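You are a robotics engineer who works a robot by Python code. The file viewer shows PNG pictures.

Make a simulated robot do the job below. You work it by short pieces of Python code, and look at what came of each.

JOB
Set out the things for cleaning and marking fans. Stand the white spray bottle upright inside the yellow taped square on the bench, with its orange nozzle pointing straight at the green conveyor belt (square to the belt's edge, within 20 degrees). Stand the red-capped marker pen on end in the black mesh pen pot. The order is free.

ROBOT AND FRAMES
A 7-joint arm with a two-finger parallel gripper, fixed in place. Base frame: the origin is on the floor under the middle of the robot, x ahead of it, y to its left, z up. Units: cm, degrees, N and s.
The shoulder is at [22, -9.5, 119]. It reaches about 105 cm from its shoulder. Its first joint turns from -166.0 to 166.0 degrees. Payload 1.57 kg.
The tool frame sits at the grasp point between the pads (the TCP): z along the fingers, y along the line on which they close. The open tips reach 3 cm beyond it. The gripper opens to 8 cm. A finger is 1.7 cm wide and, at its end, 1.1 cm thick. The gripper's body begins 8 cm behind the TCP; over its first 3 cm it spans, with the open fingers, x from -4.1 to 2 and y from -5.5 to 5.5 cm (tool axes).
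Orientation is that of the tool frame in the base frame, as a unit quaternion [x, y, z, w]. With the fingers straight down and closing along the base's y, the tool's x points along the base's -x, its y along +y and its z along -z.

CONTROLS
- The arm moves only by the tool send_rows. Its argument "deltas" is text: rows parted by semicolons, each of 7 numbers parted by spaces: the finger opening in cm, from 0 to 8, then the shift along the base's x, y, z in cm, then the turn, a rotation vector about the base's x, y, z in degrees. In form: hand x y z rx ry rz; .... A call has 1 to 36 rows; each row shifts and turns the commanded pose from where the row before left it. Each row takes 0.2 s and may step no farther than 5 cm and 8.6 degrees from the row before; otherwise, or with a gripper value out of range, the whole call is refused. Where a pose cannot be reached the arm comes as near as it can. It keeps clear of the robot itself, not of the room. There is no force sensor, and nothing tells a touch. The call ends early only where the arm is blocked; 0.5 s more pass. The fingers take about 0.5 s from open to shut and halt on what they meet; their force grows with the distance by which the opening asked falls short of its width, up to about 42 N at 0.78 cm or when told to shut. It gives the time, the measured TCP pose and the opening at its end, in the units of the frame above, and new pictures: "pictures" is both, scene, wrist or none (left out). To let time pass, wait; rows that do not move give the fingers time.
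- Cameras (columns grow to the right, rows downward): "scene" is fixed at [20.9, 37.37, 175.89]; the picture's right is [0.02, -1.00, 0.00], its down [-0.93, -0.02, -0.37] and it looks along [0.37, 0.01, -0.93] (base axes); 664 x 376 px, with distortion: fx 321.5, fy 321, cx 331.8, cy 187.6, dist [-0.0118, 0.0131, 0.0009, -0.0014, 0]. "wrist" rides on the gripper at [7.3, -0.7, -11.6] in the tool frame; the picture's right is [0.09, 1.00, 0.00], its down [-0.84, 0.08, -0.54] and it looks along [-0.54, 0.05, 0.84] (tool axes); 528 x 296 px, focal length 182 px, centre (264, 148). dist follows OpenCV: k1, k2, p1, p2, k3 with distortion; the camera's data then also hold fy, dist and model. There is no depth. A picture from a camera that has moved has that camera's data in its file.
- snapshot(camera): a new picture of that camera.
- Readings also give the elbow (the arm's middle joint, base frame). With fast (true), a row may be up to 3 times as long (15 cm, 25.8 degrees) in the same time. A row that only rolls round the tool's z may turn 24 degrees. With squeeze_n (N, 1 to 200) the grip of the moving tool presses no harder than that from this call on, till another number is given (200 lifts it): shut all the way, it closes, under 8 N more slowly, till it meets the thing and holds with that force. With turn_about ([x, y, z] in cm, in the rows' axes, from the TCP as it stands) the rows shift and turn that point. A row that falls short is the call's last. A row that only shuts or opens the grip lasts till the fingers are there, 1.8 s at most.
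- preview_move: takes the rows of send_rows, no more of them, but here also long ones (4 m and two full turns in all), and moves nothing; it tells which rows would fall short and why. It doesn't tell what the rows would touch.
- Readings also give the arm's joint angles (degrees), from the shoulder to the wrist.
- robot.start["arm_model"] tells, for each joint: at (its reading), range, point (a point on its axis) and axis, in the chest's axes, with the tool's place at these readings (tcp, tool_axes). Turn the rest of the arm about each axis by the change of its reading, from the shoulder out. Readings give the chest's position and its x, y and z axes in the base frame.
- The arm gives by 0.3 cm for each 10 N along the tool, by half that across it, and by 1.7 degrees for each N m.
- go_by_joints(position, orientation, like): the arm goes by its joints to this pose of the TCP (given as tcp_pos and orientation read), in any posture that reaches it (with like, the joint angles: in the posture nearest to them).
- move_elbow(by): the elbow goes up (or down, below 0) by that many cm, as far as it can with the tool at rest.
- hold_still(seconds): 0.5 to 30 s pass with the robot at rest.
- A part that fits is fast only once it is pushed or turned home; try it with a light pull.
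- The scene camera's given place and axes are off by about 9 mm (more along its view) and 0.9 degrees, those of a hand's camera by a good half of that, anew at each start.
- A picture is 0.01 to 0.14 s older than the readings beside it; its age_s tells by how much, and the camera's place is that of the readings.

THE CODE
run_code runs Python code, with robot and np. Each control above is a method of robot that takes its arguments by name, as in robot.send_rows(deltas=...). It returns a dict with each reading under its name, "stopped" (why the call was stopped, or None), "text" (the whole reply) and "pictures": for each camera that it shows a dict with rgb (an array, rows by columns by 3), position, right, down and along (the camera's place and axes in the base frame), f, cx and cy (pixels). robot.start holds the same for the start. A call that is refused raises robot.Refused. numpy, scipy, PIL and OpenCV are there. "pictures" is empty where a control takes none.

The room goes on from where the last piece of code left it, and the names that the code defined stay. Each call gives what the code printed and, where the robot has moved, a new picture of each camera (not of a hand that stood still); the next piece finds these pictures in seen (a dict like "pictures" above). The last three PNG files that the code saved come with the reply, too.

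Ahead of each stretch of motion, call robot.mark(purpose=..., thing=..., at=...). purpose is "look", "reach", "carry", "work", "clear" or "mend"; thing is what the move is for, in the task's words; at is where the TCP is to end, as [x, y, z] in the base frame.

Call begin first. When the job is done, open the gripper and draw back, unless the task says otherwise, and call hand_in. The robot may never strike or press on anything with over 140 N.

Request:
begin()

```text
The code runs in /workdir/runs/start0.
time: 0.0
tcp_pos: [58.48, 14.33, 112.03]
orientation: [0.0, 1.0, 0.0, 0.0]
grip_width: 7.98
joint angles: [-33.8, 14.1, -0.8, 123.4, -12.7, 49.6, 19.8]
elbow: [33.95, -1.67, 160.11]
chest position: [22.11, -0.07, 118.95]
chest axes: [[1.0, 0.0004, -0.0009], [-0.0004, 1.0, 0.0001], [0.0009, -0.0001, 1.0]]
at 0 s; pictures: scene, wrist
```

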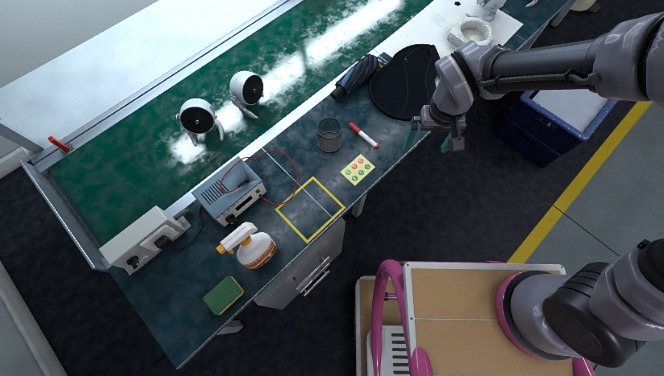

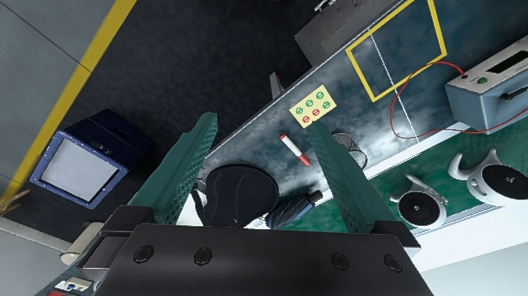

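```python
from PIL import Image
import cv2
s=robot.start
print(s.keys())
for k,v in s.items():
    if k not in('pictures',): print(k,v)
for c,p in s['pictures'].items():
    print(c,{k:v for k,v in p.items() if k!='rgb'})
def up(rgb,box,sc,name):
    im=Image.fromarray(rgb).crop(box); im=im.resize((im.width*sc,im.height*sc),Image.BICUBIC); im.save(name)
S0=s['pictures']['scene'];W0=s['pictures']['wrist']
up(S0['rgb'],(190,150,360,320),6,'a.png')
up(S0['rgb'],(290,90,410,200),8,'b.png')
up(W0['rgb'],(250,0,528,200),4,'c.png')
```

```text
dict_keys(['stopped', 'text', 'time', 'tcp_pos', 'orientation', 'grip_width', 'joint angles', 'elbow', 'chest position', 'chest axes', 'pictures', 'arm_model'])
stopped None
text time: 0.0
tcp_pos: [58.48, 14.33, 112.03]
orientation: [0.0, 1.0, 0.0, 0.0]
grip_width: 7.98
joint angles: [-33.8, 14.1, -0.8, 123.4, -12.7, 49.6, 19.8]
elbow: [33.95, -1.67, 160.11]
chest position: [22.11, -0.07, 118.95]
chest axes: [[1.0, 0.0004, -0.0009], [-0.0004, 1.0, 0.0001], [0.0009, -0.0001, 1.0]]
time 0.0
tcp_pos [58.48, 14.33, 112.03]
orientation [0.0, 1.0, 0.0, 0.0]
grip_width 7.98
joint angles [-33.8, 14.1, -0.8, 123.4, -12.7, 49.6, 19.8]
elbow [33.95, -1.67, 160.11]
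chest position [22.11, -0.07, 118.95]
chest axes [[1.0, 0.0004, -0.0009], [-0.0004, 1.0, 0.0001], [0.0009, -0.0001, 1.0]]
arm_model {'at': [-33.84, 14.05, -0.8, 123.39, -12.72, 49.56, 19.84], 'range': [[-164.0, 164.0], [-84.0, 118.0], [-147.0, 147.0], [2.0, 147.0], [-164.0, 164.0], [-164.0, 164.0], [-172.0, 172.0]], 'point': [[-0.09, -9.49, -14.93], [-0.1, -9.49, 0.07], [2.52, -7.72, 12.72], [11.93, -1.46, 41.25], [21.44, 4.7, 34.92], [36.34, 14.31, 15.62], [36.35, 14.31, 8.62]], 'axis': [[0.0009, -0.0001, -1.0], [-0.5569, 0.8306, -0.0006], [0.2008, 0.1353, 0.9702], [-0.5456, 0.838, -0.0039], [0.5688, 0.3668, -0.7362], [-0.2937, 0.8143, -0.5006], [0.0008, -0.0002, -1.0]], 'slides': [False, False, False, False, False, False, False], 'tcp': [36.36, 14.31, -6.88], 'tool_axes': [[-1.0, -0.0003, -0.0008], [-0.0003, 1.0, -0.0002], [0.0008, -0.0002, -1.0]]}
scene {'position': array([ 20.9 ,  37.37, 175.89]), 'right': array([ 0.0217, -0.9998,  0.    ]), 'down': array([-0.9301, -0.0202, -0.3668]), 'along': array([ 0.3667,  0.008 , -0.9303]), 'f': 321.5, 'cx': 331.8, 'cy': 187.6, 'fy': 321.0, 'dist': array([-0.0118,  0.0131,  0.0009, -0.0014,  0.    ]), 'model': 'radial', 'age_s': 0.134}
wrist {'position': array([ 51.34,  13.46, 123.49]), 'right': array([-9.260e-02,  9.957e-01,  1.000e-04]), 'down': array([0.8371, 0.0778, 0.5415]), 'along': array([ 0.5391,  0.0502, -0.8408]), 'f': 182.0, 'cx': 264.0, 'cy': 148.0, 'age_s': 0.114}
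at 0 s; pictures: a.png, b.png, c.png
```

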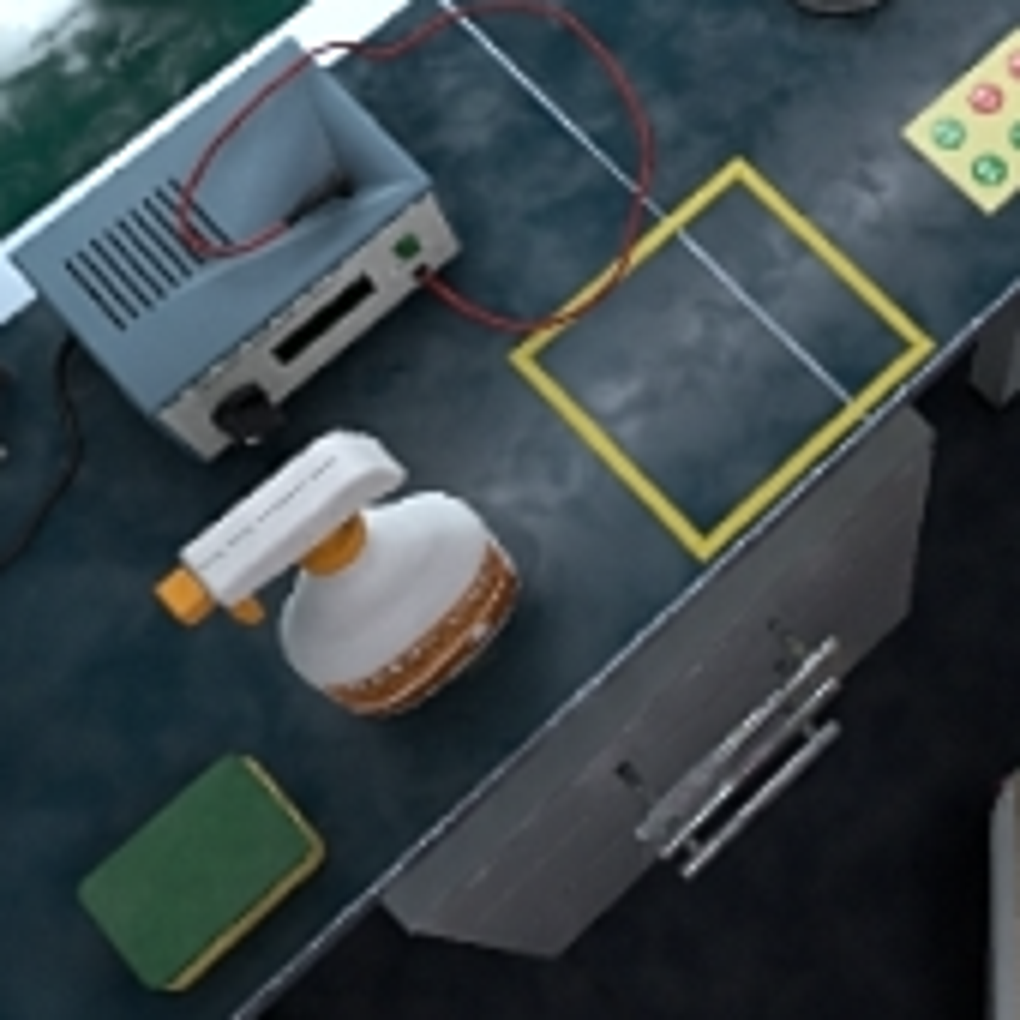

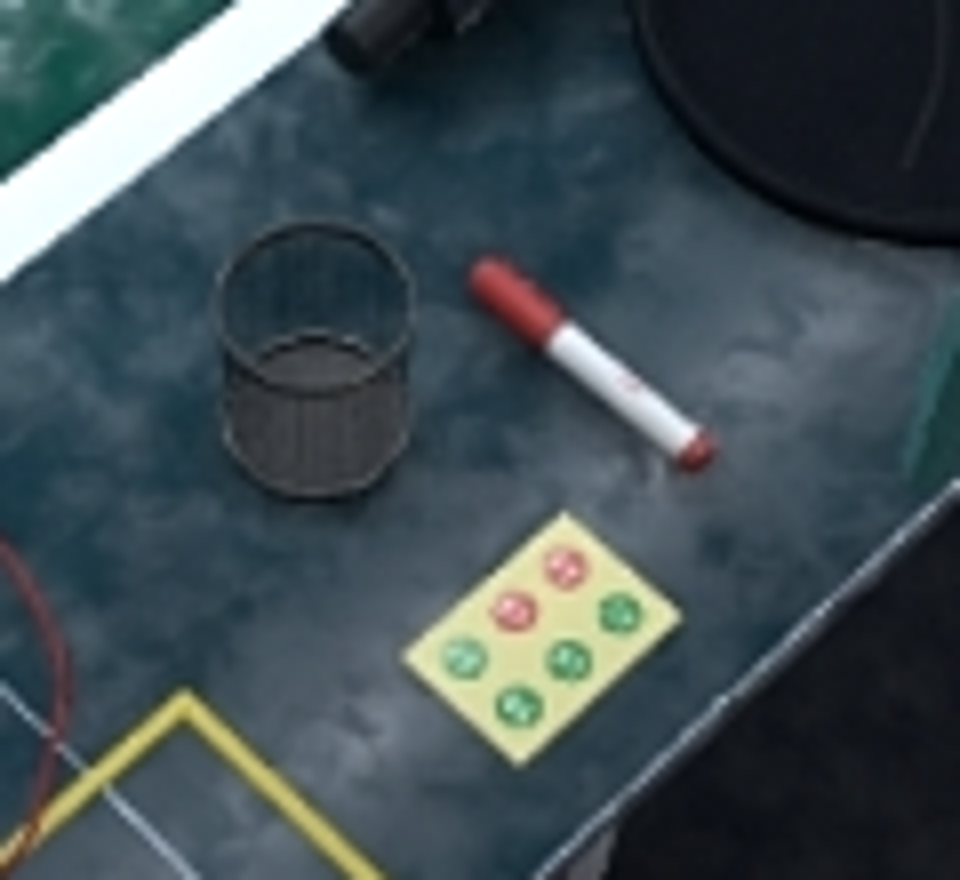

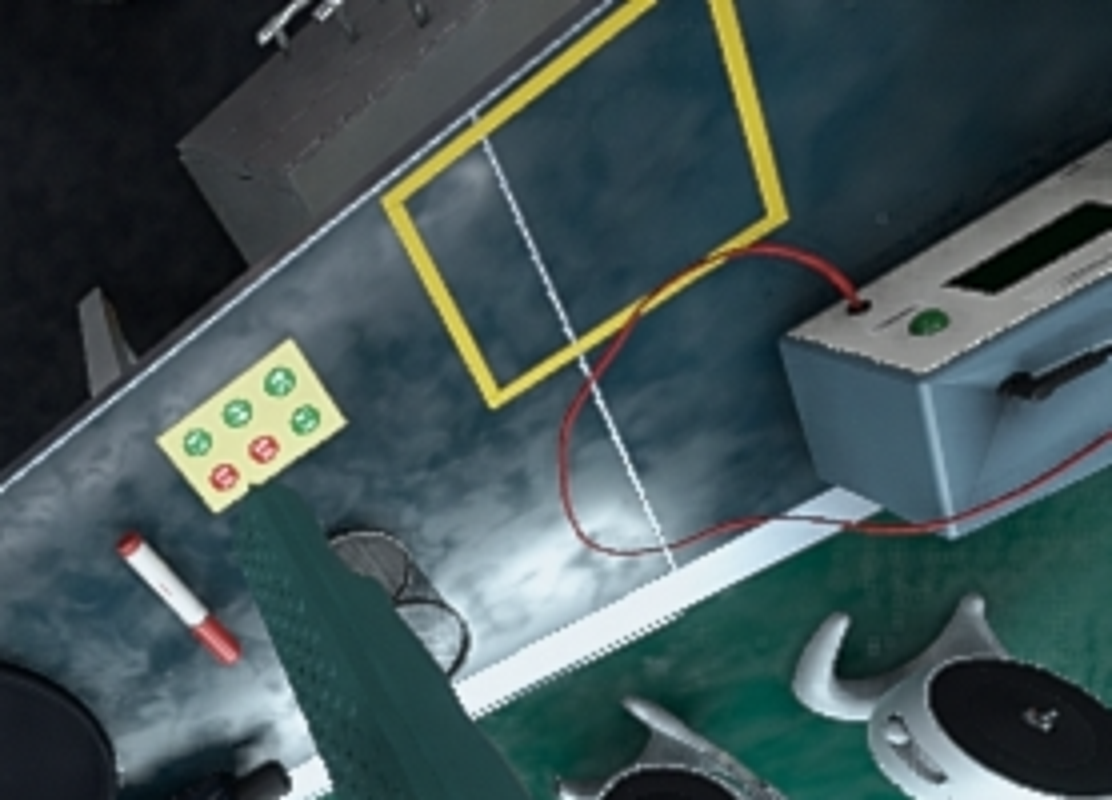

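```python
def ray(P,uv):
    u,v=uv
    if 'dist' in P:
        K=np.array([[P['f'],0,P['cx']],[0,P.get('fy',P['f']),P['cy']],[0,0,1]])
        x,y=cv2.undistortPoints(np.array([[[u,v]]],float),K,np.array(P['dist'],float))[0,0]
    else: x,y=(u-P['cx'])/P['f'],(v-P['cy'])/P['f']
    d=P['along']+x*P['right']+y*P['down']
    return np.array(P['position'],float),d/np.linalg.norm(d)
def proj(P,X):
    X=np.atleast_2d(np.array(X,float))-P['position']
    c=np.stack([X@P['right'],X@P['down'],X@P['along']],1)
    K=np.array([[P['f'],0,P['cx']],[0,P.get('fy',P['f']),P['cy']],[0,0,1]])
    return cv2.projectPoints(c,np.zeros(3),np.zeros(3),K,np.array(P.get('dist',np.zeros(5)),float))[0][:,0]
def onz(P,uv,z):
    o,d=ray(P,uv); return o+d*(z-o[2])/d[2]
def tri(*obs):
    A=np.zeros((3,3));b=np.zeros(3);R=[]
    for P,uv in obs:
        o,d=ray(P,uv);M=np.eye(3)-np.outer(d,d);A+=M;b+=M@o;R.append((o,M))
    X=np.linalg.solve(A,b)
    return X.round(2),[round(float(np.linalg.norm(M@(X-o))),2) for o,M in R]
def cv(box,sc): return lambda x,y:(box[0]+x/sc-0.5,box[1]+y/sc-0.5)
A=cv((190,150),6);B=cv((290,90),8);C=cv((250,0),4)
pairs={'sq far right':(A(740,157),C(493,409)),'sq near right':(A(937,346),C(381,200)),'sq far left':(A(509,357),C(790,219)),
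'st1':(B(565,510),C(217,515)),'st2':(B(684,617),C(155,440)),'st3':(B(519,769),C(291,337)),'st4':(B(401,657),C(348,421)),
'cap':(B(480,268),C(233,660)),'end':(B(707,460),C(126,538)),'capjoin':(B(555,335),C(205,627)),'btn':(A(406,245),C(928,322)),'plug':(A(421,272),C(858,305)),'boxcorner':(A(431,186),C(922,375))}
for k,(a,b) in pairs.items(): print(k,tri((S0,a),(W0,b)))
Image.fromarray(S0['rgb']).resize((1328,752),Image.BICUBIC).save('a.png')
```

```text
sq far right (array([65.02, 44.83, 74.51]), [0.11, 0.11])
sq near right (array([53.66, 33.26, 74.31]), [0.45, 0.45])
sq far left (array([52.19, 56.68, 75.83]), [0.25, 0.25])
st1 (array([75.7 , 28.28, 71.93]), [0.15, 0.15])
st2 (array([70.92, 22.76, 70.33]), [0.12, 0.12])
st3 (array([62.11, 30.36, 72.89]), [0.3, 0.3])
st4 (array([67.13, 35.61, 73.54]), [0.17, 0.17])
cap (array([87.85, 32.1 , 73.73]), [0.61, 0.61])
end (array([78.9 , 21.6 , 71.03]), [0.13, 0.13])
capjoin (array([83.93, 28.72, 74.58]), [0.72, 0.72])
btn (array([56.1 , 61.31, 82.42]), [0.22, 0.22])
plug (array([56.09, 61.38, 78.24]), [0.27, 0.27])
boxcorner (array([58.29, 59.67, 85.24]), [0.2, 0.2])
at 0 s; pictures: a.png
```

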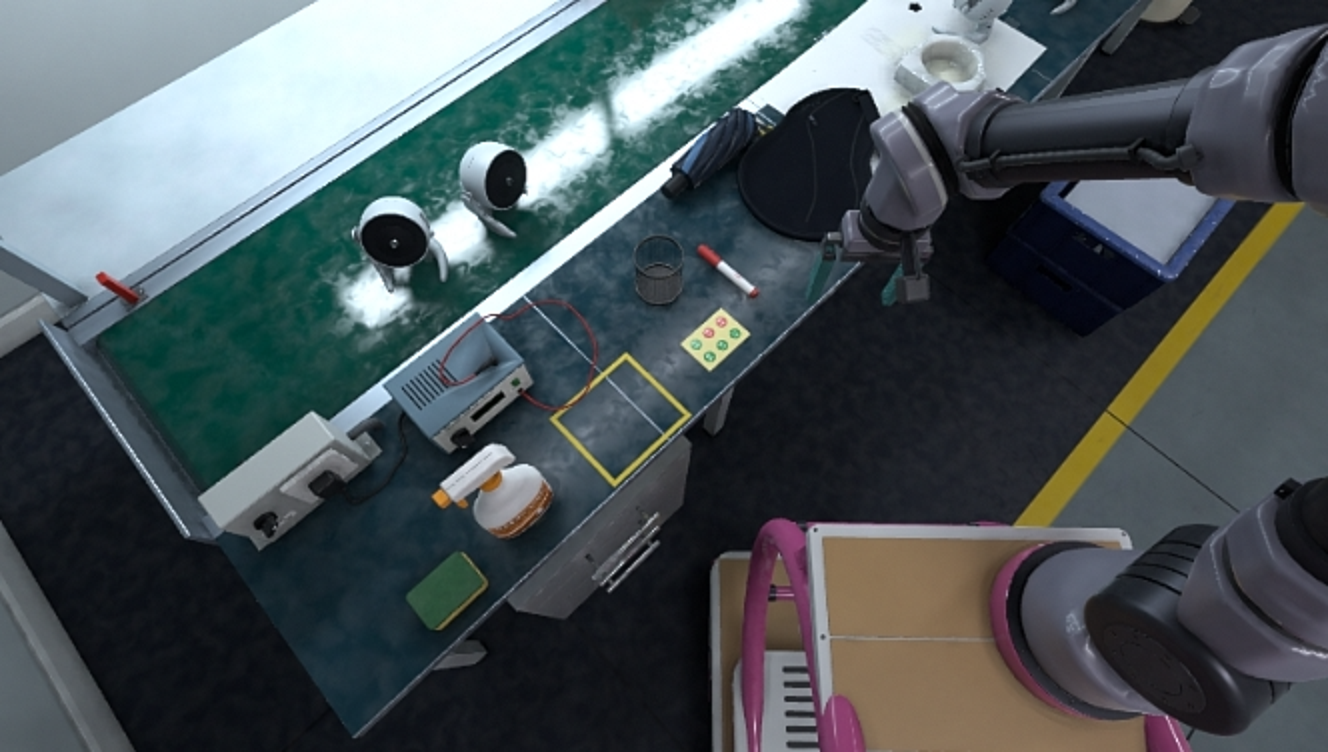

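```python
np.set_printoptions(precision=2,suppress=True)
for z in (74,75,76):
  print(z)
  for k,(a,b) in list(pairs.items())[:7]: print(k,onz(S0,a,z),onz(W0,b,z))
z=75
print('sq4',onz(S0,A(704,563),z))
for nm,p in dict(noz=A(168,607),headfront=A(200,565),headback=A(360,440),headback2=A(400,480),neck=A(332,545)).items():
    print(nm,[onz(S0,p,zz) for zz in (88,92,96,100)])
for p in [A(325,700),A(380,715),A(450,680),A(520,590)]: print(onz(S0,p,75),onz(S0,p,79))
print('edge',onz(S0,A(232,1020),z),onz(S0,A(1020,278),z),onz(S0,B(960,480),z))
print('belt',onz(S0,(166,210),77),onz(S0,B(0,183),77),onz(S0,B(235,0),77))
print('pot bottom',onz(S0,B(316,414),75.3),[onz(S0,B(315,307),zz) for zz in (83,85,87)],[np.linalg.norm(onz(S0,B(217,307),zz)-onz(S0,B(413,307),zz)) for zz in (85,)])
print('marker',onz(S0,B(478,266),76),onz(S0,B(710,462),76))
```

```text
74
sq far right [65.36 44.9  74.  ] [65.05 45.1  74.  ]
sq near right [54.16 33.48 74.  ] [53.3 33.1 74. ]
sq far left [53.01 57.14 74.  ] [51.99 58.16 74.  ]
st1 [74.44 28.45 74.  ] [74.89 27.72 74.  ]
st2 [69.29 23.3  74.  ] [69.45 22.08 74.  ]
st3 [61.96 30.55 74.  ] [61.6  29.83 74.  ]
st4 [67.1  35.66 74.  ] [66.82 35.33 74.  ]
75
sq far right [64.92 44.82 75.  ] [64.77 44.46 75.  ]
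sq near right [53.83 33.52 75.  ] [53.26 32.7  75.  ]
sq far left [52.69 56.95 75.  ] [51.98 57.26 75.  ]
st1 [73.92 28.54 75.  ] [74.41 27.43 75.  ]
st2 [68.82 23.44 75.  ] [69.09 21.91 75.  ]
st3 [61.55 30.62 75.  ] [61.39 29.5  75.  ]
st4 [66.64 35.67 75.  ] [66.51 34.89 75.  ]
76
sq far right [64.49 44.75 76.  ] [64.5  43.82 76.  ]
sq near right [53.5  33.56 76.  ] [53.22 32.3  76.  ]
sq far left [52.38 56.75 76.  ] [51.97 56.35 76.  ]
st1 [73.39 28.62 76.  ] [73.94 27.15 76.  ]
st2 [68.34 23.58 76.  ] [68.72 21.73 76.  ]
st3 [61.15 30.69 76.  ] [61.19 29.17 76.  ]
st4 [66.19 35.69 76.  ] [66.2  34.44 76.  ]
sq4 [41.56 45.7  75.  ]
noz [array([36.36, 68.88, 88.  ]), array([35.66, 67.44, 92.  ]), array([34.96, 66.01, 96.  ]), array([ 34.25,  64.58, 100.  ])]
headfront [array([38.31, 67.71, 88.  ]), array([37.52, 66.32, 92.  ]), array([36.73, 64.94, 96.  ]), array([ 35.93,  63.56, 100.  ])]
headback [array([44.37, 61.06, 88.  ]), array([43.3 , 59.98, 92.  ]), array([42.23, 58.9 , 96.  ]), array([ 41.16,  57.83, 100.  ])]
headback2 [array([42.49, 58.97, 88.  ]), array([41.51, 57.99, 92.  ]), array([40.52, 57.01, 96.  ]), array([ 39.54,  56.02, 100.  ])]
neck [array([39.37, 61.77, 88.  ]), array([38.53, 60.66, 92.  ]), array([37.69, 59.55, 96.  ]), array([ 36.85,  58.44, 100.  ])]
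[34.07 64.77 75.  ] [33.55 63.68 79.  ]
[33.38 61.86 75.  ] [32.89 60.89 79.  ]
[35.22 58.46 75.  ] [34.65 57.62 79.  ]
[39.93 55.25 75.  ] [39.18 54.55 79.  ]
edge [18.8 67.4 75. ] [57.91 28.92 75.  ] [75.81 11.   75.  ]
belt [50.99 91.39 77.  ] [89.08 54.27 77.  ] [99.55 43.93 77.  ]
pot bottom [78.33 39.62 75.3 ] [array([79.06, 39.61, 83.  ]), array([77.81, 39.56, 85.  ]), array([76.56, 39.52, 87.  ])] [np.float64(8.040890196233788)]
marker [85.77 32.43 76.  ] [75.91 22.22 76.  ]
at 0 s; pictures: none, as the robot has not moved
```

```python
from scipy.spatial.transform import Rotation as Rot, Slerp
from scipy.interpolate import CubicSpline, PchipInterpolator
R0=Rot.from_quat([0,1,0,0])
def ori(yaw,pitch=0):
    # pitch>0: fingers swing from down toward the heading 'yaw'
    return Rot.from_euler('z',yaw,degrees=True)*Rot.from_euler('y',-pitch,degrees=True)*R0
def make(wps,vmax=3.5,wmax=7.0,nmin=3):
    # wps: list of (pos,Rot,grip); one flowing eased path
    P=np.array([w[0] for w in wps],float);Rs=Rot.concatenate([w[1] for w in wps]);G=np.array([w[2] for w in wps],float)
    d=[max(np.linalg.norm(P[i+1]-P[i])/vmax,np.degrees((Rs[i+1]*Rs[i].inv()).magnitude())/wmax,1e-3) for i in range(len(P)-1)]
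    t=np.r_[0,np.cumsum(d)];fp=PchipInterpolator(t,P);fr=Slerp(t,Rs)
    n=max(nmin,int(np.ceil(t[-1]))+1)
    while True:
        w=np.array([min(1,(i+.7)/2.2,(n-i-.3)/2.7) for i in range(n)]);s=np.r_[0,np.cumsum(w)]/w.sum()*t[-1];s=np.clip(s,0,t[-1])
        p=fp(s);r=fr(s);g=np.interp(s,t,G)
        dp=np.diff(p,axis=0);dr=(r[1:]*r[:-1].inv()).as_rotvec(degrees=True)
        if np.linalg.norm(dp,axis=1).max()<min(4.9,vmax*1.3) and np.linalg.norm(dr,axis=1).max()<min(8.5,wmax*1.2):break
        n+=1
    return np.c_[g[1:],dp,dr]
def txt(rows): return '; '.join(' '.join('%.3f'%x for x in r) for r in rows)
cur=robot.start; shots=[]
def here(g): return (np.array(cur['tcp_pos'],float),Rot.from_quat(cur['orientation']),g)
def go(rows,**k):
    global cur
    cur=robot.send_rows(deltas=txt(rows),**k);print(cur['text']);shots.append(cur);return cur
for name,seq in {
 'grasp':[((83,29.5,78.3),ori(46,0))],
 'grasp lean':[((83,29.5,78.3),ori(46,-10))],
 'A':[((83,29.5,78.3),ori(46,-10)),((82,30,88),ori(46,0)),((78,39.6,100),ori(46,70)),((78,39.6,87),ori(46,70))],
 'C':[((83,29.5,78.3),ori(46,-10)),((82,30,88),ori(46,0)),((78,39.6,100),ori(90,70)),((78,39.6,87),ori(90,70))]}.items():
    w=[here(8)]+[(np.array(p),r,8) for p,r in seq]
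    rows=[np.r_[8,w[i+1][0]-w[i][0],(w[i+1][1]*w[i][1].inv()).as_rotvec(degrees=True)] for i in range(len(w)-1)]
    print(name,robot.preview_move(deltas=txt(rows)))
```

```text
grasp {'stopped': None, 'text': 'every row is in reach', 'every row is in reach': '', 'pictures': {}}
grasp lean {'stopped': None, 'text': 'every row is in reach', 'every row is in reach': '', 'pictures': {}}
A {'stopped': None, 'text': 'every row is in reach', 'every row is in reach': '', 'pictures': {}}
C {'stopped': None, 'text': 'every row is in reach', 'every row is in reach': '', 'pictures': {}}
at 0 s; pictures: scene, wrist
```

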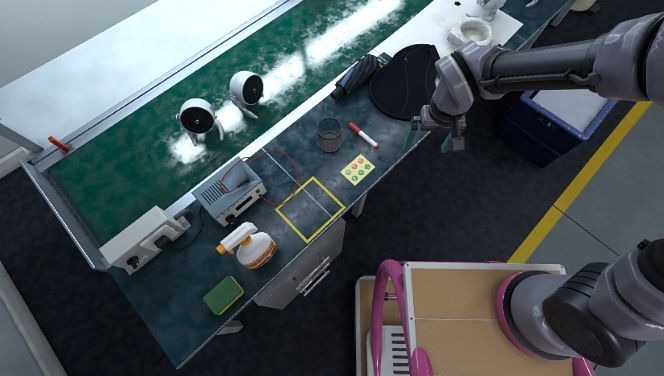

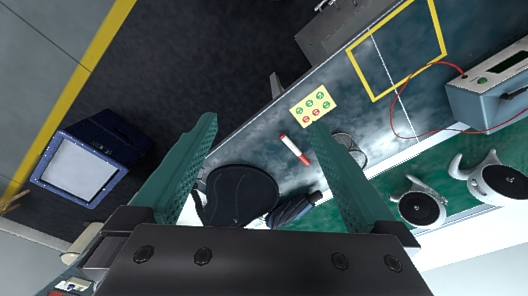

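```python
am=robot.start['arm_model'];ch=np.array(robot.start['chest position']);CA=np.array(robot.start['chest axes']).T
AX=np.array(am['axis']);AX/=np.linalg.norm(AX,axis=1)[:,None];PT=np.array(am['point']);q0=np.array(am['at'])
def fk(q):
    R=np.eye(3);t=np.zeros(3);ax=[];pt=[]
    for i in range(7):
        ax.append(CA@R@AX[i]);pt.append(CA@(R@PT[i]+t)+ch)
        Ri=Rot.from_rotvec(AX[i]*np.radians(q[i]-q0[i])).as_matrix()
        t=R@(PT[i]-Ri@PT[i])+t;R=R@Ri
    p=CA@(R@np.array(am['tcp'])+t)+ch;Rt=CA@R@np.array(am['tool_axes']).T
    J=np.array([np.r_[np.cross(a,p-o)/30,a] for a,o in zip(ax,pt)]).T
    return p,Rot.from_matrix(Rt),J,pt
def sim(q,wps,n=20,show=True):
    q=np.array(q,float);out=[]
    for (p1,r1) in wps:
        p0,r0,_,_=fk(q);sl=Slerp([0,1],Rot.concatenate([r0,r1]));trav=np.zeros(7);ms=9
        for s in np.linspace(0,1,n+1)[1:]:
            qq=q.copy()
            for it in range(6):
                p,r,J,pt=fk(q);e=np.r_[(p0+(np.array(p1)-p0)*s-p)/30,(sl(s)*r.inv()).as_rotvec()]
                q=q+np.degrees(J.T@np.linalg.solve(J@J.T+1e-4*np.eye(6),e))
            trav+=abs(q-qq);ms=min(ms,np.linalg.svd(J)[1][-1])
        if show:print(q.round(0),'trav',trav.round(0),'smin %.2f'%ms,'elbow',pt[3].round(0))
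    return q
for yw,pt_ in ((46,70),(20,70),(75,70),(90,70),(110,70)):
    print(yw);sim(q0,[((83,29.5,78.3),ori(46,-8)),((82,30,88),ori(46,0)),((78,39.6,100),ori(yw,pt_)),((78,39.6,87),ori(yw,pt_)),((50,45,112),ori(110,20)),((38,60,92),ori(130,0)),((53,45,92),ori(45,0))])
```

```text
46
[-30.  80.   7.  50. -29.  68. -27.] trav [ 5. 66.  7. 73. 17. 28. 46.] smin 0.24 elbow [ 59.  13. 122.]
[-29.  65.   9.  69. -25.  55. -21.] trav [ 2. 15.  2. 18.  3. 13.  6.] smin 0.24 elbow [ 58.  11. 134.]
[-33.  52.   9. 108.   9. -58.  11.] trav [  7.  17.   9.  40.  34. 113.  31.] smin 0.29 elbow [ 53.  11. 142.]
[-32.  68.   9. 101.  10. -68.  12.] trav [ 0. 16.  0.  8.  2.  9.  1.] smin 0.41 elbow [ 57.  13. 131.]
[-13.  48.  67. 102. -57.  54. -31.] trav [ 36.  36.  64.  24.  83. 121.  53.] smin 0.13 elbow [ 54.   2. 147.]
[-54.  70.  47.  71. -71.  71. -44.] trav [41. 22. 21. 31. 15. 17. 13.] smin 0.32 elbow [ 44.  26. 131.]
[-35.  59.  38.  92. -61.  54.  35.] trav [18. 11.  8. 21. 10. 16. 78.] smin 0.33 elbow [ 52.  15. 139.]
20
[-30.  80.   7.  50. -29.  68. -27.] trav [ 5. 66.  7. 73. 17. 28. 46.] smin 0.24 elbow [ 59.  13. 122.]
[-29.  65.   9.  69. -25.  55. -21.] trav [ 2. 15.  2. 18.  3. 13.  6.] smin 0.24 elbow [ 58.  11. 134.]
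[-80.  63. -42. 105.  38. -40.  36.] trav [51. 24. 51. 37. 63. 95. 57.] smin 0.31 elbow [ 32.  30. 136.]
[-78.  78. -38.  97.  46. -45.  40.] trav [ 2. 15.  4.  8.  8.  6.  4.] smin 0.34 elbow [ 34.  32. 125.]
[ -73.   30.  -21.  102. -127.  -52.  112.] trav [ 30.  48.  39.  32. 173.  65.  80.] smin 0.11 elbow [ 31.  14. 155.]
[ -89.   62.  -22.   71. -139.  -60.  128.] trav [16. 32.  2. 31. 12. 11. 16.] smin 0.32 elbow [ 24.  31. 136.]
[ -84.   58.  -36.   92. -122.  -53.  177.] trav [ 5.  5. 14. 21. 17.  7. 50.] smin 0.33 elbow [ 28.  28. 139.]
75
[-30.  80.   7.  50. -29.  68. -27.] trav [ 5. 66.  7. 73. 17. 28. 46.] smin 0.24 elbow [ 59.  13. 122.]
[-29.  65.   9.  69. -25.  55. -21.] trav [ 2. 15.  2. 18.  3. 13.  6.] smin 0.24 elbow [ 58.  11. 134.]
[ 11.  78.  62. 100. -36. -14. -35.] trav [40. 29. 53. 31. 28. 69. 16.] smin 0.24 elbow [ 65. -14. 126.]
[ 10.  95.  61.  92. -47. -14. -39.] trav [ 1. 16.  2.  8. 11.  2.  3.] smin 0.18 elbow [ 65. -14. 114.]
[-21.  38.  50. 102. -34.  45. -45.] trav [32. 56. 16. 23. 23. 61.  9.] smin 0.21 elbow [ 48.   4. 151.]
[-60.  65.  32.  71. -54.  63. -49.] trav [39. 26. 18. 31. 20. 18. 10.] smin 0.32 elbow [ 41.  27. 134.]
[-48.  53.  18.  92. -34.  45.  21.] trav [12. 12. 15. 21. 19. 18. 69.] smin 0.32 elbow [ 46.  19. 142.]
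90
[-30.  80.   7.  50. -29.  68. -27.] trav [ 5. 66.  7. 73. 17. 28. 46.] smin 0.24 elbow [ 59.  13. 122.]
[-29.  65.   9.  69. -25.  55. -21.] trav [ 2. 15.  2. 18.  3. 13.  6.] smin 0.24 elbow [ 58.  11. 134.]
[ 15.  91.  76.  90. -32.  17. -72.] trav [44. 38. 67. 26. 23. 51. 51.] smin 0.32 elbow [ 65. -17. 117.]
[ 14. 106.  76.  82. -37.  20. -83.] trav [ 1. 15.  1.  8.  5.  3. 11.] smin 0.30 elbow [ 63. -16. 106.]
[-23.  37.  47. 102. -30.  45. -47.] trav [37. 69. 29. 27. 15. 45. 36.] smin 0.30 elbow [ 47.   4. 152.]
[-61.  64.  30.  71. -50.  62. -50.] trav [38. 27. 18. 31. 21. 18. 10.] smin 0.32 elbow [ 40.  27. 135.]
[-51.  52.  14.  92. -30.  44.  18.] trav [11. 12. 15. 21. 21. 18. 68.] smin 0.32 elbow [ 44.  20. 142.]
110
[-30.  80.   7.  50. -29.  68. -27.] trav [ 5. 66.  7. 73. 17. 28. 46.] smin 0.24 elbow [ 59.  13. 122.]
[-29.  65.   9.  69. -25.  55. -21.] trav [ 2. 15.  2. 18.  3. 13.  6.] smin 0.24 elbow [ 58.  11. 134.]
[   9.   91.   76.   74.  -25.   51. -103.] trav [39. 34. 67. 25. 14. 46. 82.] smin 0.33 elbow [ 66. -12. 117.]
[   6.  103.   74.   64.  -28.   53. -113.] trav [ 3. 11.  2.  9.  3.  2. 10.] smin 0.30 elbow [ 64. -10. 108.]
[-25.  36.  45. 102. -27.  44. -50.] trav [34. 67. 29. 40.  8. 43. 63.] smin 0.32 elbow [ 46.   5. 152.]
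[-62.  64.  27.  71. -48.  62. -51.] trav [37. 28. 17. 31. 21. 17. 10.] smin 0.32 elbow [ 39.  27. 135.]
[-53.  52.  11.  92. -26.  44.  15.] trav [10. 12. 16. 21. 22. 18. 66.] smin 0.32 elbow [ 44.  20. 143.]
at 0 s; pictures: none, as the robot has not moved
```

```python
robot.mark(purpose='reach',thing='red-capped marker pen',at=[82.3,28.6,87])
rows=make([here(8),(np.array([82.3,28.6,87]),ori(46,-5),4.5)])
print(len(rows))
go(rows,pictures='both')
S1=cur['pictures']['scene'];W1=cur['pictures']['wrist']
up(W1['rgb'],(0,0,528,296),3,'a.png')
```

```text
12
time: 3.5
tcp_pos: [82.16, 28.73, 87.1]
orientation: [-0.39, 0.92, -0.017, -0.039]
grip_width: 4.5
joint angles: [-28.9, 67.2, 7.4, 64.5, -27.0, 62.8, -24.4]
elbow: [58.11, 11.07, 132.02]
joints allow a turn about the tool's z of: [250.0, -160.0]
chest position: [22.14, -0.03, 118.95]
chest axes: [[1.0, 0.0, -0.0011], [0.0, 1.0, -0.0003], [0.0011, 0.0003, 1.0]]
at 3 s; pictures: scene, wrist, a.png
```

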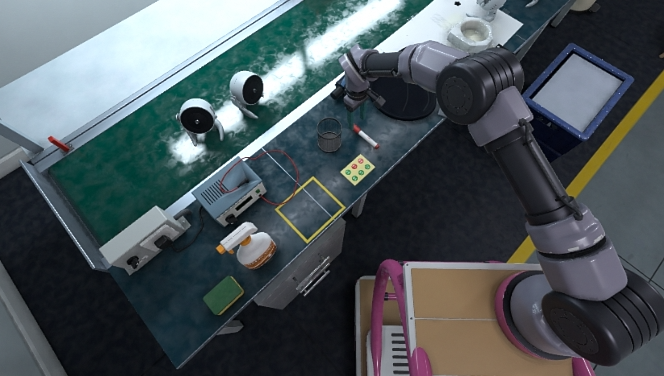

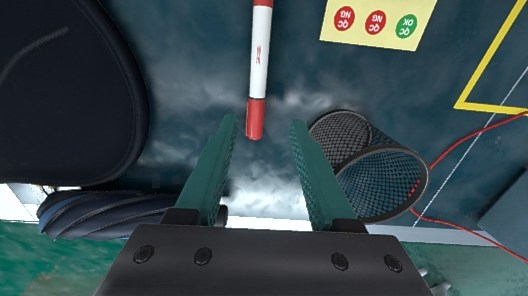

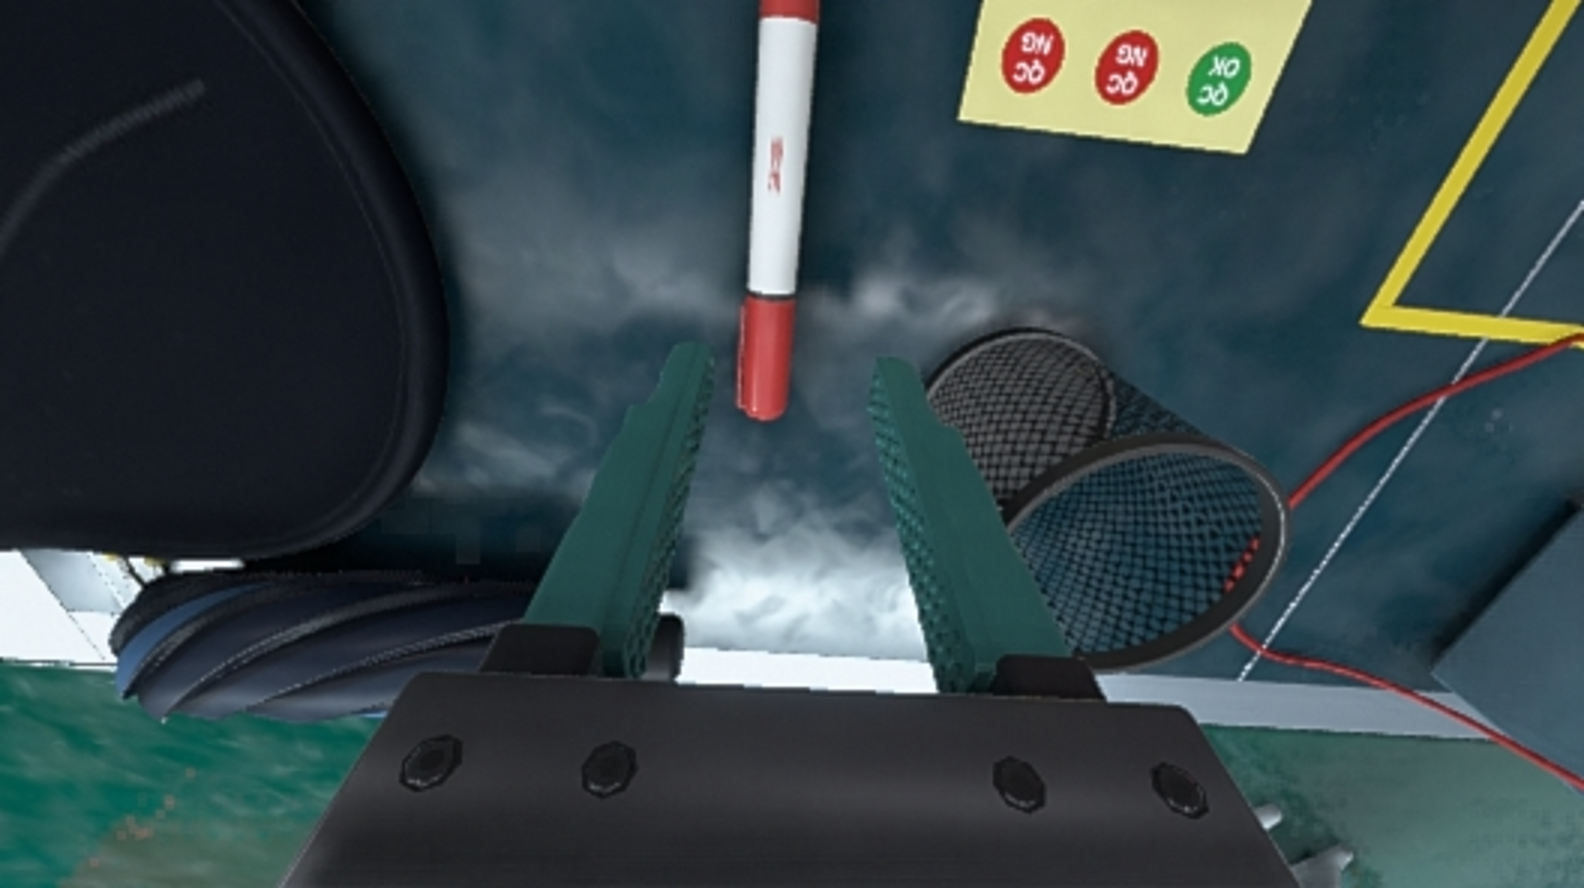

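```python
from scipy.optimize import least_squares
D=cv((0,0),3)
W0['R']=Rot.from_quat(robot.start['orientation']);W0['p']=np.array(robot.start['tcp_pos'])
def tag(r):
    W=r['pictures']['wrist'];W['R']=Rot.from_quat(r['orientation']);W['p']=np.array(r['tcp_pos']);W['g']=r['grip_width'];return W
W1=tag(cur)
def cor(P,x):
    Q=dict(P)
    if 'R' in P:
        dR=P['R']*Rot.from_rotvec(x[9:12],degrees=True)*P['R'].inv();Q['position']=P['position']+P['R'].apply(x[6:9])
    else:
        dR=Rot.from_rotvec(x[3:6],degrees=True);Q['position']=P['position']+x[:3]
    for k in('right','down','along'):Q[k]=dR.apply(P[k])
    return Q
flat={
 'sqFR':[(S0,A(740,157)),(W0,C(493,409)),(W1,D(1360,325))],
 'sqFRi':[(S0,A(739,182)),(W0,C(500,387)),(W1,D(1393,306))],
 'sqNR':[(S0,A(937,346)),(W0,C(381,200))],
 'sqFL':[(S0,A(509,357)),(W0,C(790,219))],
 'st1':[(S0,B(565,510)),(W0,C(217,515)),(W1,D(958,120))],
 'st2':[(S0,B(684,617)),(W0,C(155,440))],
 'st3':[(S0,B(519,769)),(W0,C(291,337))],
 'st4':[(S0,B(401,657)),(W0,C(348,421)),(W1,D(1247,154))],
 'r1':[(S0,B(565,568)),(W0,C(224,477)),(W1,D(1033,56))],
 'r2':[(S0,B(514,611)),(W0,C(263,449)),(W1,D(1127,67))],
 'g1':[(S0,B(464,658)),(W0,C(305,419)),(W1,D(1219,79))],
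 'g2':[(S0,B(620,613)),(W0,C(197,442))],
 'g3':[(S0,B(569,660)),(W0,C(237,413))],
 'g4':[(S0,B(519,707)),(W0,C(280,381))],
 'lineT':[(S0,A(679,230)),(W0,C(574,339)),(W1,D(1504,316))],
 'lineE':[(S0,A(440,0)),(W0,C(676,570)),(W1,D(1241,680))],
}
del flat['lineE']
free={'btn':[(S0,A(406,245)),(W0,C(928,322))],'boxc':[(S0,A(431,186)),(W0,C(922,375))]}
def BA(flat,free,extra=None,verbose=True):
    fk_=list(flat);fr_=list(free)
    x0=np.r_[np.zeros(12),75,np.concatenate([onz(*flat[k][0],75)[:2] for k in fk_]),np.concatenate([tri(*free[k])[0] for k in fr_])]
    def res(x):
        r=[x[:3]/0.6,x[3:6]/0.55,x[6:9]/0.33,x[9:12]/0.33];cache={}
        def c(P):
            if id(P) not in cache: cache[id(P)]=cor(P,x)
            return cache[id(P)]
        i=13
        for k in fk_:
            X=[x[i],x[i+1],x[12]];i+=2
            for P,uv in flat[k]:r.append((proj(c(P),X)[0]-uv)/0.5)
        for k in fr_:
            X=x[i:i+3];i+=3
            for P,uv in free[k]:r.append((proj(c(P),X)[0]-uv)/0.7)
        if extra:r.append(extra(x))
        return np.concatenate(r)
    s=least_squares(res,x0,loss='soft_l1');cov=np.linalg.inv(s.jac.T@s.jac)
    if verbose:print('x',s.x[:13],'\nsd',np.sqrt(np.diag(cov))[:13],'rms',np.sqrt(np.mean(s.fun**2)),abs(s.fun).max())
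    return s.x
X=BA(flat,free);zb=X[12]
s0,w0,w1=cor(S0,X),cor(W0,X),cor(W1,X)
for z in (zb+.9,):
    print('marker',onz(w1,D(764,412),z),onz(w1,D(771,296),z+.3),onz(w1,D(788,18),z+.3),'scene',onz(s0,B(478,266),z),onz(s0,B(710,462),z))
print('width',np.linalg.norm(onz(w1,D(750,285),zb+.9)-onz(w1,D(797,287),zb+.9)))
# finger tips in the tool frame
for P,uvs in ((W1,[D(708,346),D(878,357)]),(W0,[(216,113),(311,122)])):
  for PP in (P,cor(P,X)):
    for uv in uvs:
        o,d=ray(PP,uv);o=P['R'].inv().apply(o-P['p']);d=P['R'].inv().apply(d);print(o+d*(3-o[2])/d[2],end=' ')
    print()
```

```text
x [-0.11 -0.26  0.85 -0.78 -0.34 -0.31 -0.43  0.27  0.17 -0.19 -0.19  0.08
 78.02] 
sd [0.54 0.64 0.78 0.38 0.35 0.35 0.31 0.27 0.38 0.3  0.34 0.31 0.46] rms 0.5147619195737493 1.946234863898951
marker [85.03 30.53 78.92] [81.77 27.11 79.22] [76.24 21.31 79.22] scene [85.16 30.58 78.92] [75.45 20.57 78.92]
width 1.7007751882184456
[ 1.18 -2.8   3.  ] [1.28 2.08 3.  ] 
[ 0.77 -2.47  3.  ] [0.86 2.36 3.  ] 
[ 0.98 -4.35  3.  ] [0.91 3.8  3.  ] 
[ 0.57 -4.    3.  ] [0.48 4.06 3.  ]
at 3 s; pictures: none, as the robot has not moved
```

```python
for k,o in flat.items():
    if len(o)==3: print(k,'W0W1',tri(*o[1:]),'S W1',tri(o[0],o[2]),'cor',tri(*[(cor(P,X),uv) for P,uv in o]))
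print(W1['position'],W1['right'],W1['down'],W1['along'])
print(W1['R'].inv().apply(W1['position']-W1['p']),W0['R'].inv().apply(W0['position']-W0['p']))
def draw(P,pts,box,sc,name,col=(255,255,0)):
    im=np.array(Image.fromarray(P['rgb']).crop(box).resize(((box[2]-box[0])*sc,(box[3]-box[1])*sc),Image.BICUBIC))
    for u,v in proj(P,pts):
        cv2.circle(im,(int((u+.5-box[0])*sc),int((v+.5-box[1])*sc)),2,col,-1)
    Image.fromarray(im).save(name)
tips=[W1['p']+W1['R'].apply([x,y,3]) for x in(-.85,.85) for y in(-3.35,-2.25,2.25,3.35)]
draw(cor(S1,X),tips,(310,40,410,160),9,'a.png')
tips0=[W0['p']+W0['R'].apply([x,y,3]) for x in(-.85,.85) for y in(-5.1,-4,4,5.1)]
draw(cor(S0,X),tips0,(390,80,490,180),9,'b.png')
draw(w1,tips,(190,70,340,180),7,'c.png')
```

```text
sqFR W0W1 (array([64.07, 42.83, 77.53]), [0.01, 0.01]) S W1 (array([63.75, 44.21, 76.7 ]), [0.62, 0.62]) cor (array([64.57, 42.88, 78.01]), [0.04, 0.03, 0.03])
sqFRi W0W1 (array([62.72, 42.89, 77.35]), [0.08, 0.08]) S W1 (array([62.34, 44.26, 76.56]), [0.55, 0.55]) cor (array([63.21, 42.94, 77.79]), [0.11, 0.03, 0.14])
st1 W0W1 (array([73.14, 26.45, 77.72]), [0.19, 0.19]) S W1 (array([73.06, 27.56, 75.99]), [1.11, 1.11]) cor (array([73.43, 26.83, 78.15]), [0.06, 0.08, 0.05])
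st4 W0W1 (array([65.7 , 33.68, 77.56]), [0.07, 0.07]) S W1 (array([65.46, 34.9 , 76.64]), [0.9, 0.9]) cor (array([66.2 , 33.89, 78.07]), [0.04, 0.05, 0.02])
r1 W0W1 (array([70.3 , 26.39, 77.66]), [0.14, 0.14]) S W1 (array([70.11, 27.56, 76.34]), [1.17, 1.17]) cor (array([70.66, 26.81, 78.01]), [0.05, 0.05, 0.04])
r2 W0W1 (array([68.05, 28.56, 77.71]), [0.1, 0.1]) S W1 (array([67.82, 29.83, 76.56]), [1.14, 1.14]) cor (array([68.48, 28.98, 78.07]), [0.1, 0.06, 0.06])
g1 W0W1 (array([65.79, 30.79, 77.7 ]), [0.08, 0.08]) S W1 (array([65.49, 32.06, 76.66]), [1.05, 1.05]) cor (array([66.25, 31.15, 78.05]), [0.05, 0.04, 0.03])
lineT W0W1 (array([59.41, 46.05, 77.52]), [0.07, 0.07]) S W1 (array([59.15, 47.34, 77.03]), [0.63, 0.63]) cor (array([60.02, 46.06, 78.02]), [0.06, 0.11, 0.07])
[78.41 23.49 99.29] [-0.78  0.63  0.01] [0.56 0.69 0.47] [ 0.29  0.37 -0.88]
[  7.39  -0.96 -11.6 ] [  7.14  -0.87 -11.46]
at 3 s; pictures: a.png, b.png, c.png
```

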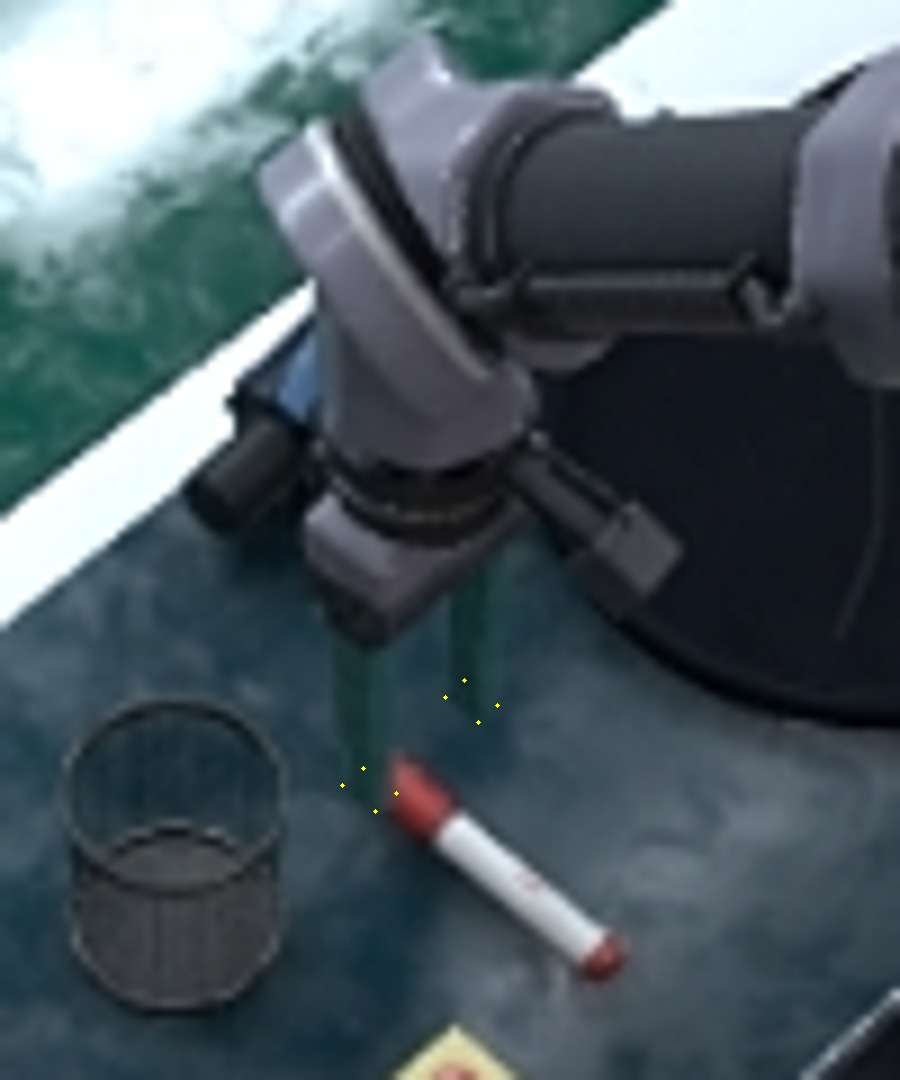

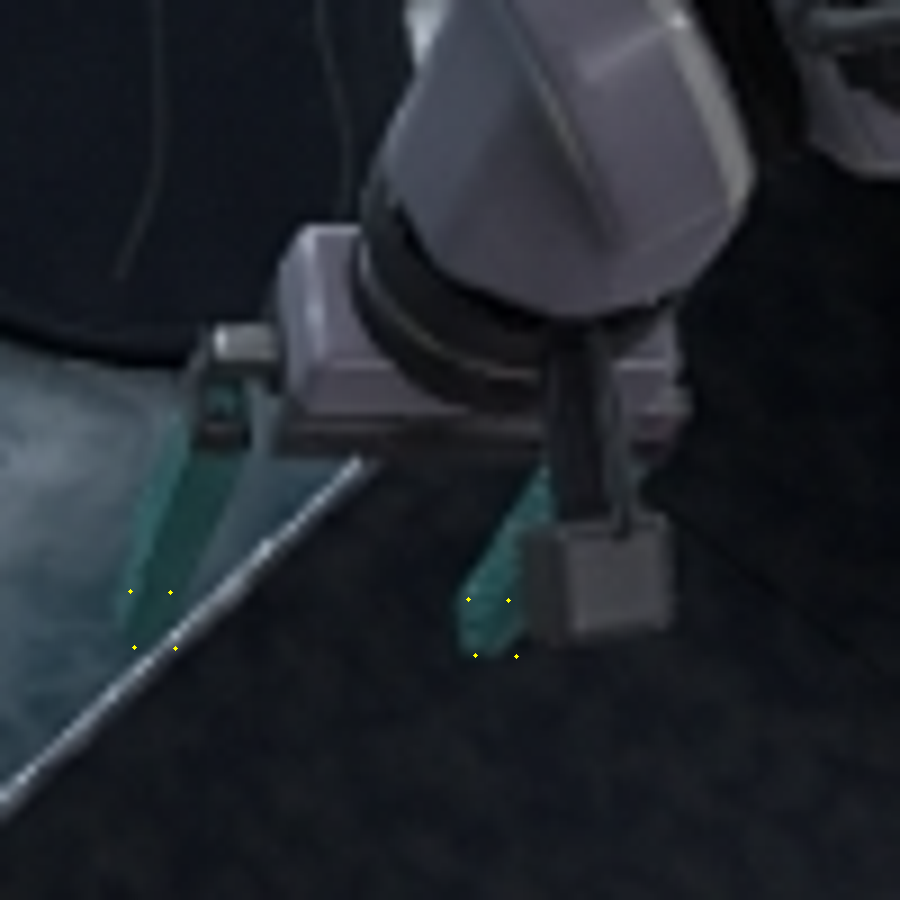

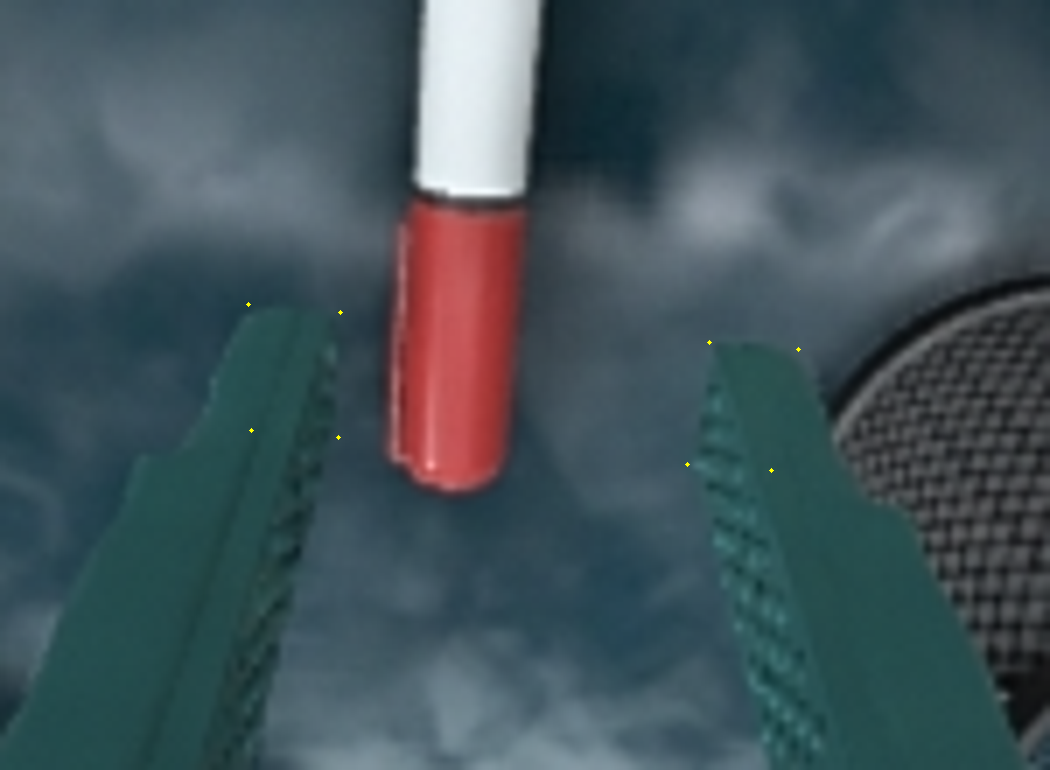

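```python
rimW=[D(1290,520),D(1262,466),D(1200,438),D(1150,434),D(1080,455),D(1020,505),D(1270,590),D(1220,635),D(1160,660),D(1110,669)]
rimS=[B(315,220),B(216,308),B(414,308),B(315,396),B(246,246),B(384,246)]
def rr(x): return np.r_[[np.linalg.norm(onz(w1,p,x[2])[:2]-x[:2])-x[3] for p in rimW],[.6*(np.linalg.norm(onz(s0,p,x[2])[:2]-x[:2])-x[3]) for p in rimS]]
f=least_squares(rr,[78,38,87,4]);print('rim',f.x,f.fun);print('pot bottom',onz(s0,B(316,414),zb+.3))
u=np.array([np.cos(np.radians(46.3)),np.sin(np.radians(46.3)),0])
Pm=np.array([83.35,28.8,78.9]);Rg=ori(46.3,-7);Tg=Pm-Rg.apply([0,0,2.35]);print(Tg)
robot.mark(purpose='reach',thing='red-capped marker pen',at=Tg.round(1).tolist())
go(make([here(4.5),(Tg,Rg,4.5)],vmax=2.0),pictures='both')
W2=tag(cur);up(W2['rgb'],(0,0,528,296),3,'a.png')
```

```text
rim [77.45 37.76 87.51  4.12] [-0.11 -0.16 -0.07  0.1   0.16  0.    0.13  0.15  0.   -0.06 -0.01 -0.07
 -0.07  0.05 -0.08 -0.06]
pot bottom [77.75 37.68 78.32]
[83.55 29.01 81.23]
time: 4.7
tcp_pos: [83.52, 28.92, 81.11]
orientation: [-0.392, 0.918, -0.022, -0.056]
grip_width: 4.5
joint angles: [-29.5, 76.2, 6.8, 54.5, -27.9, 66.2, -26.9]
elbow: [59.48, 12.25, 125.4]
joints allow a turn about the tool's z of: [240.0, -150.0]
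chest position: [22.14, -0.03, 118.95]
chest axes: [[1.0, 0.0, -0.0011], [0.0, 1.0, -0.0004], [0.0011, 0.0004, 1.0]]
at 5 s; pictures: scene, wrist, a.png
```

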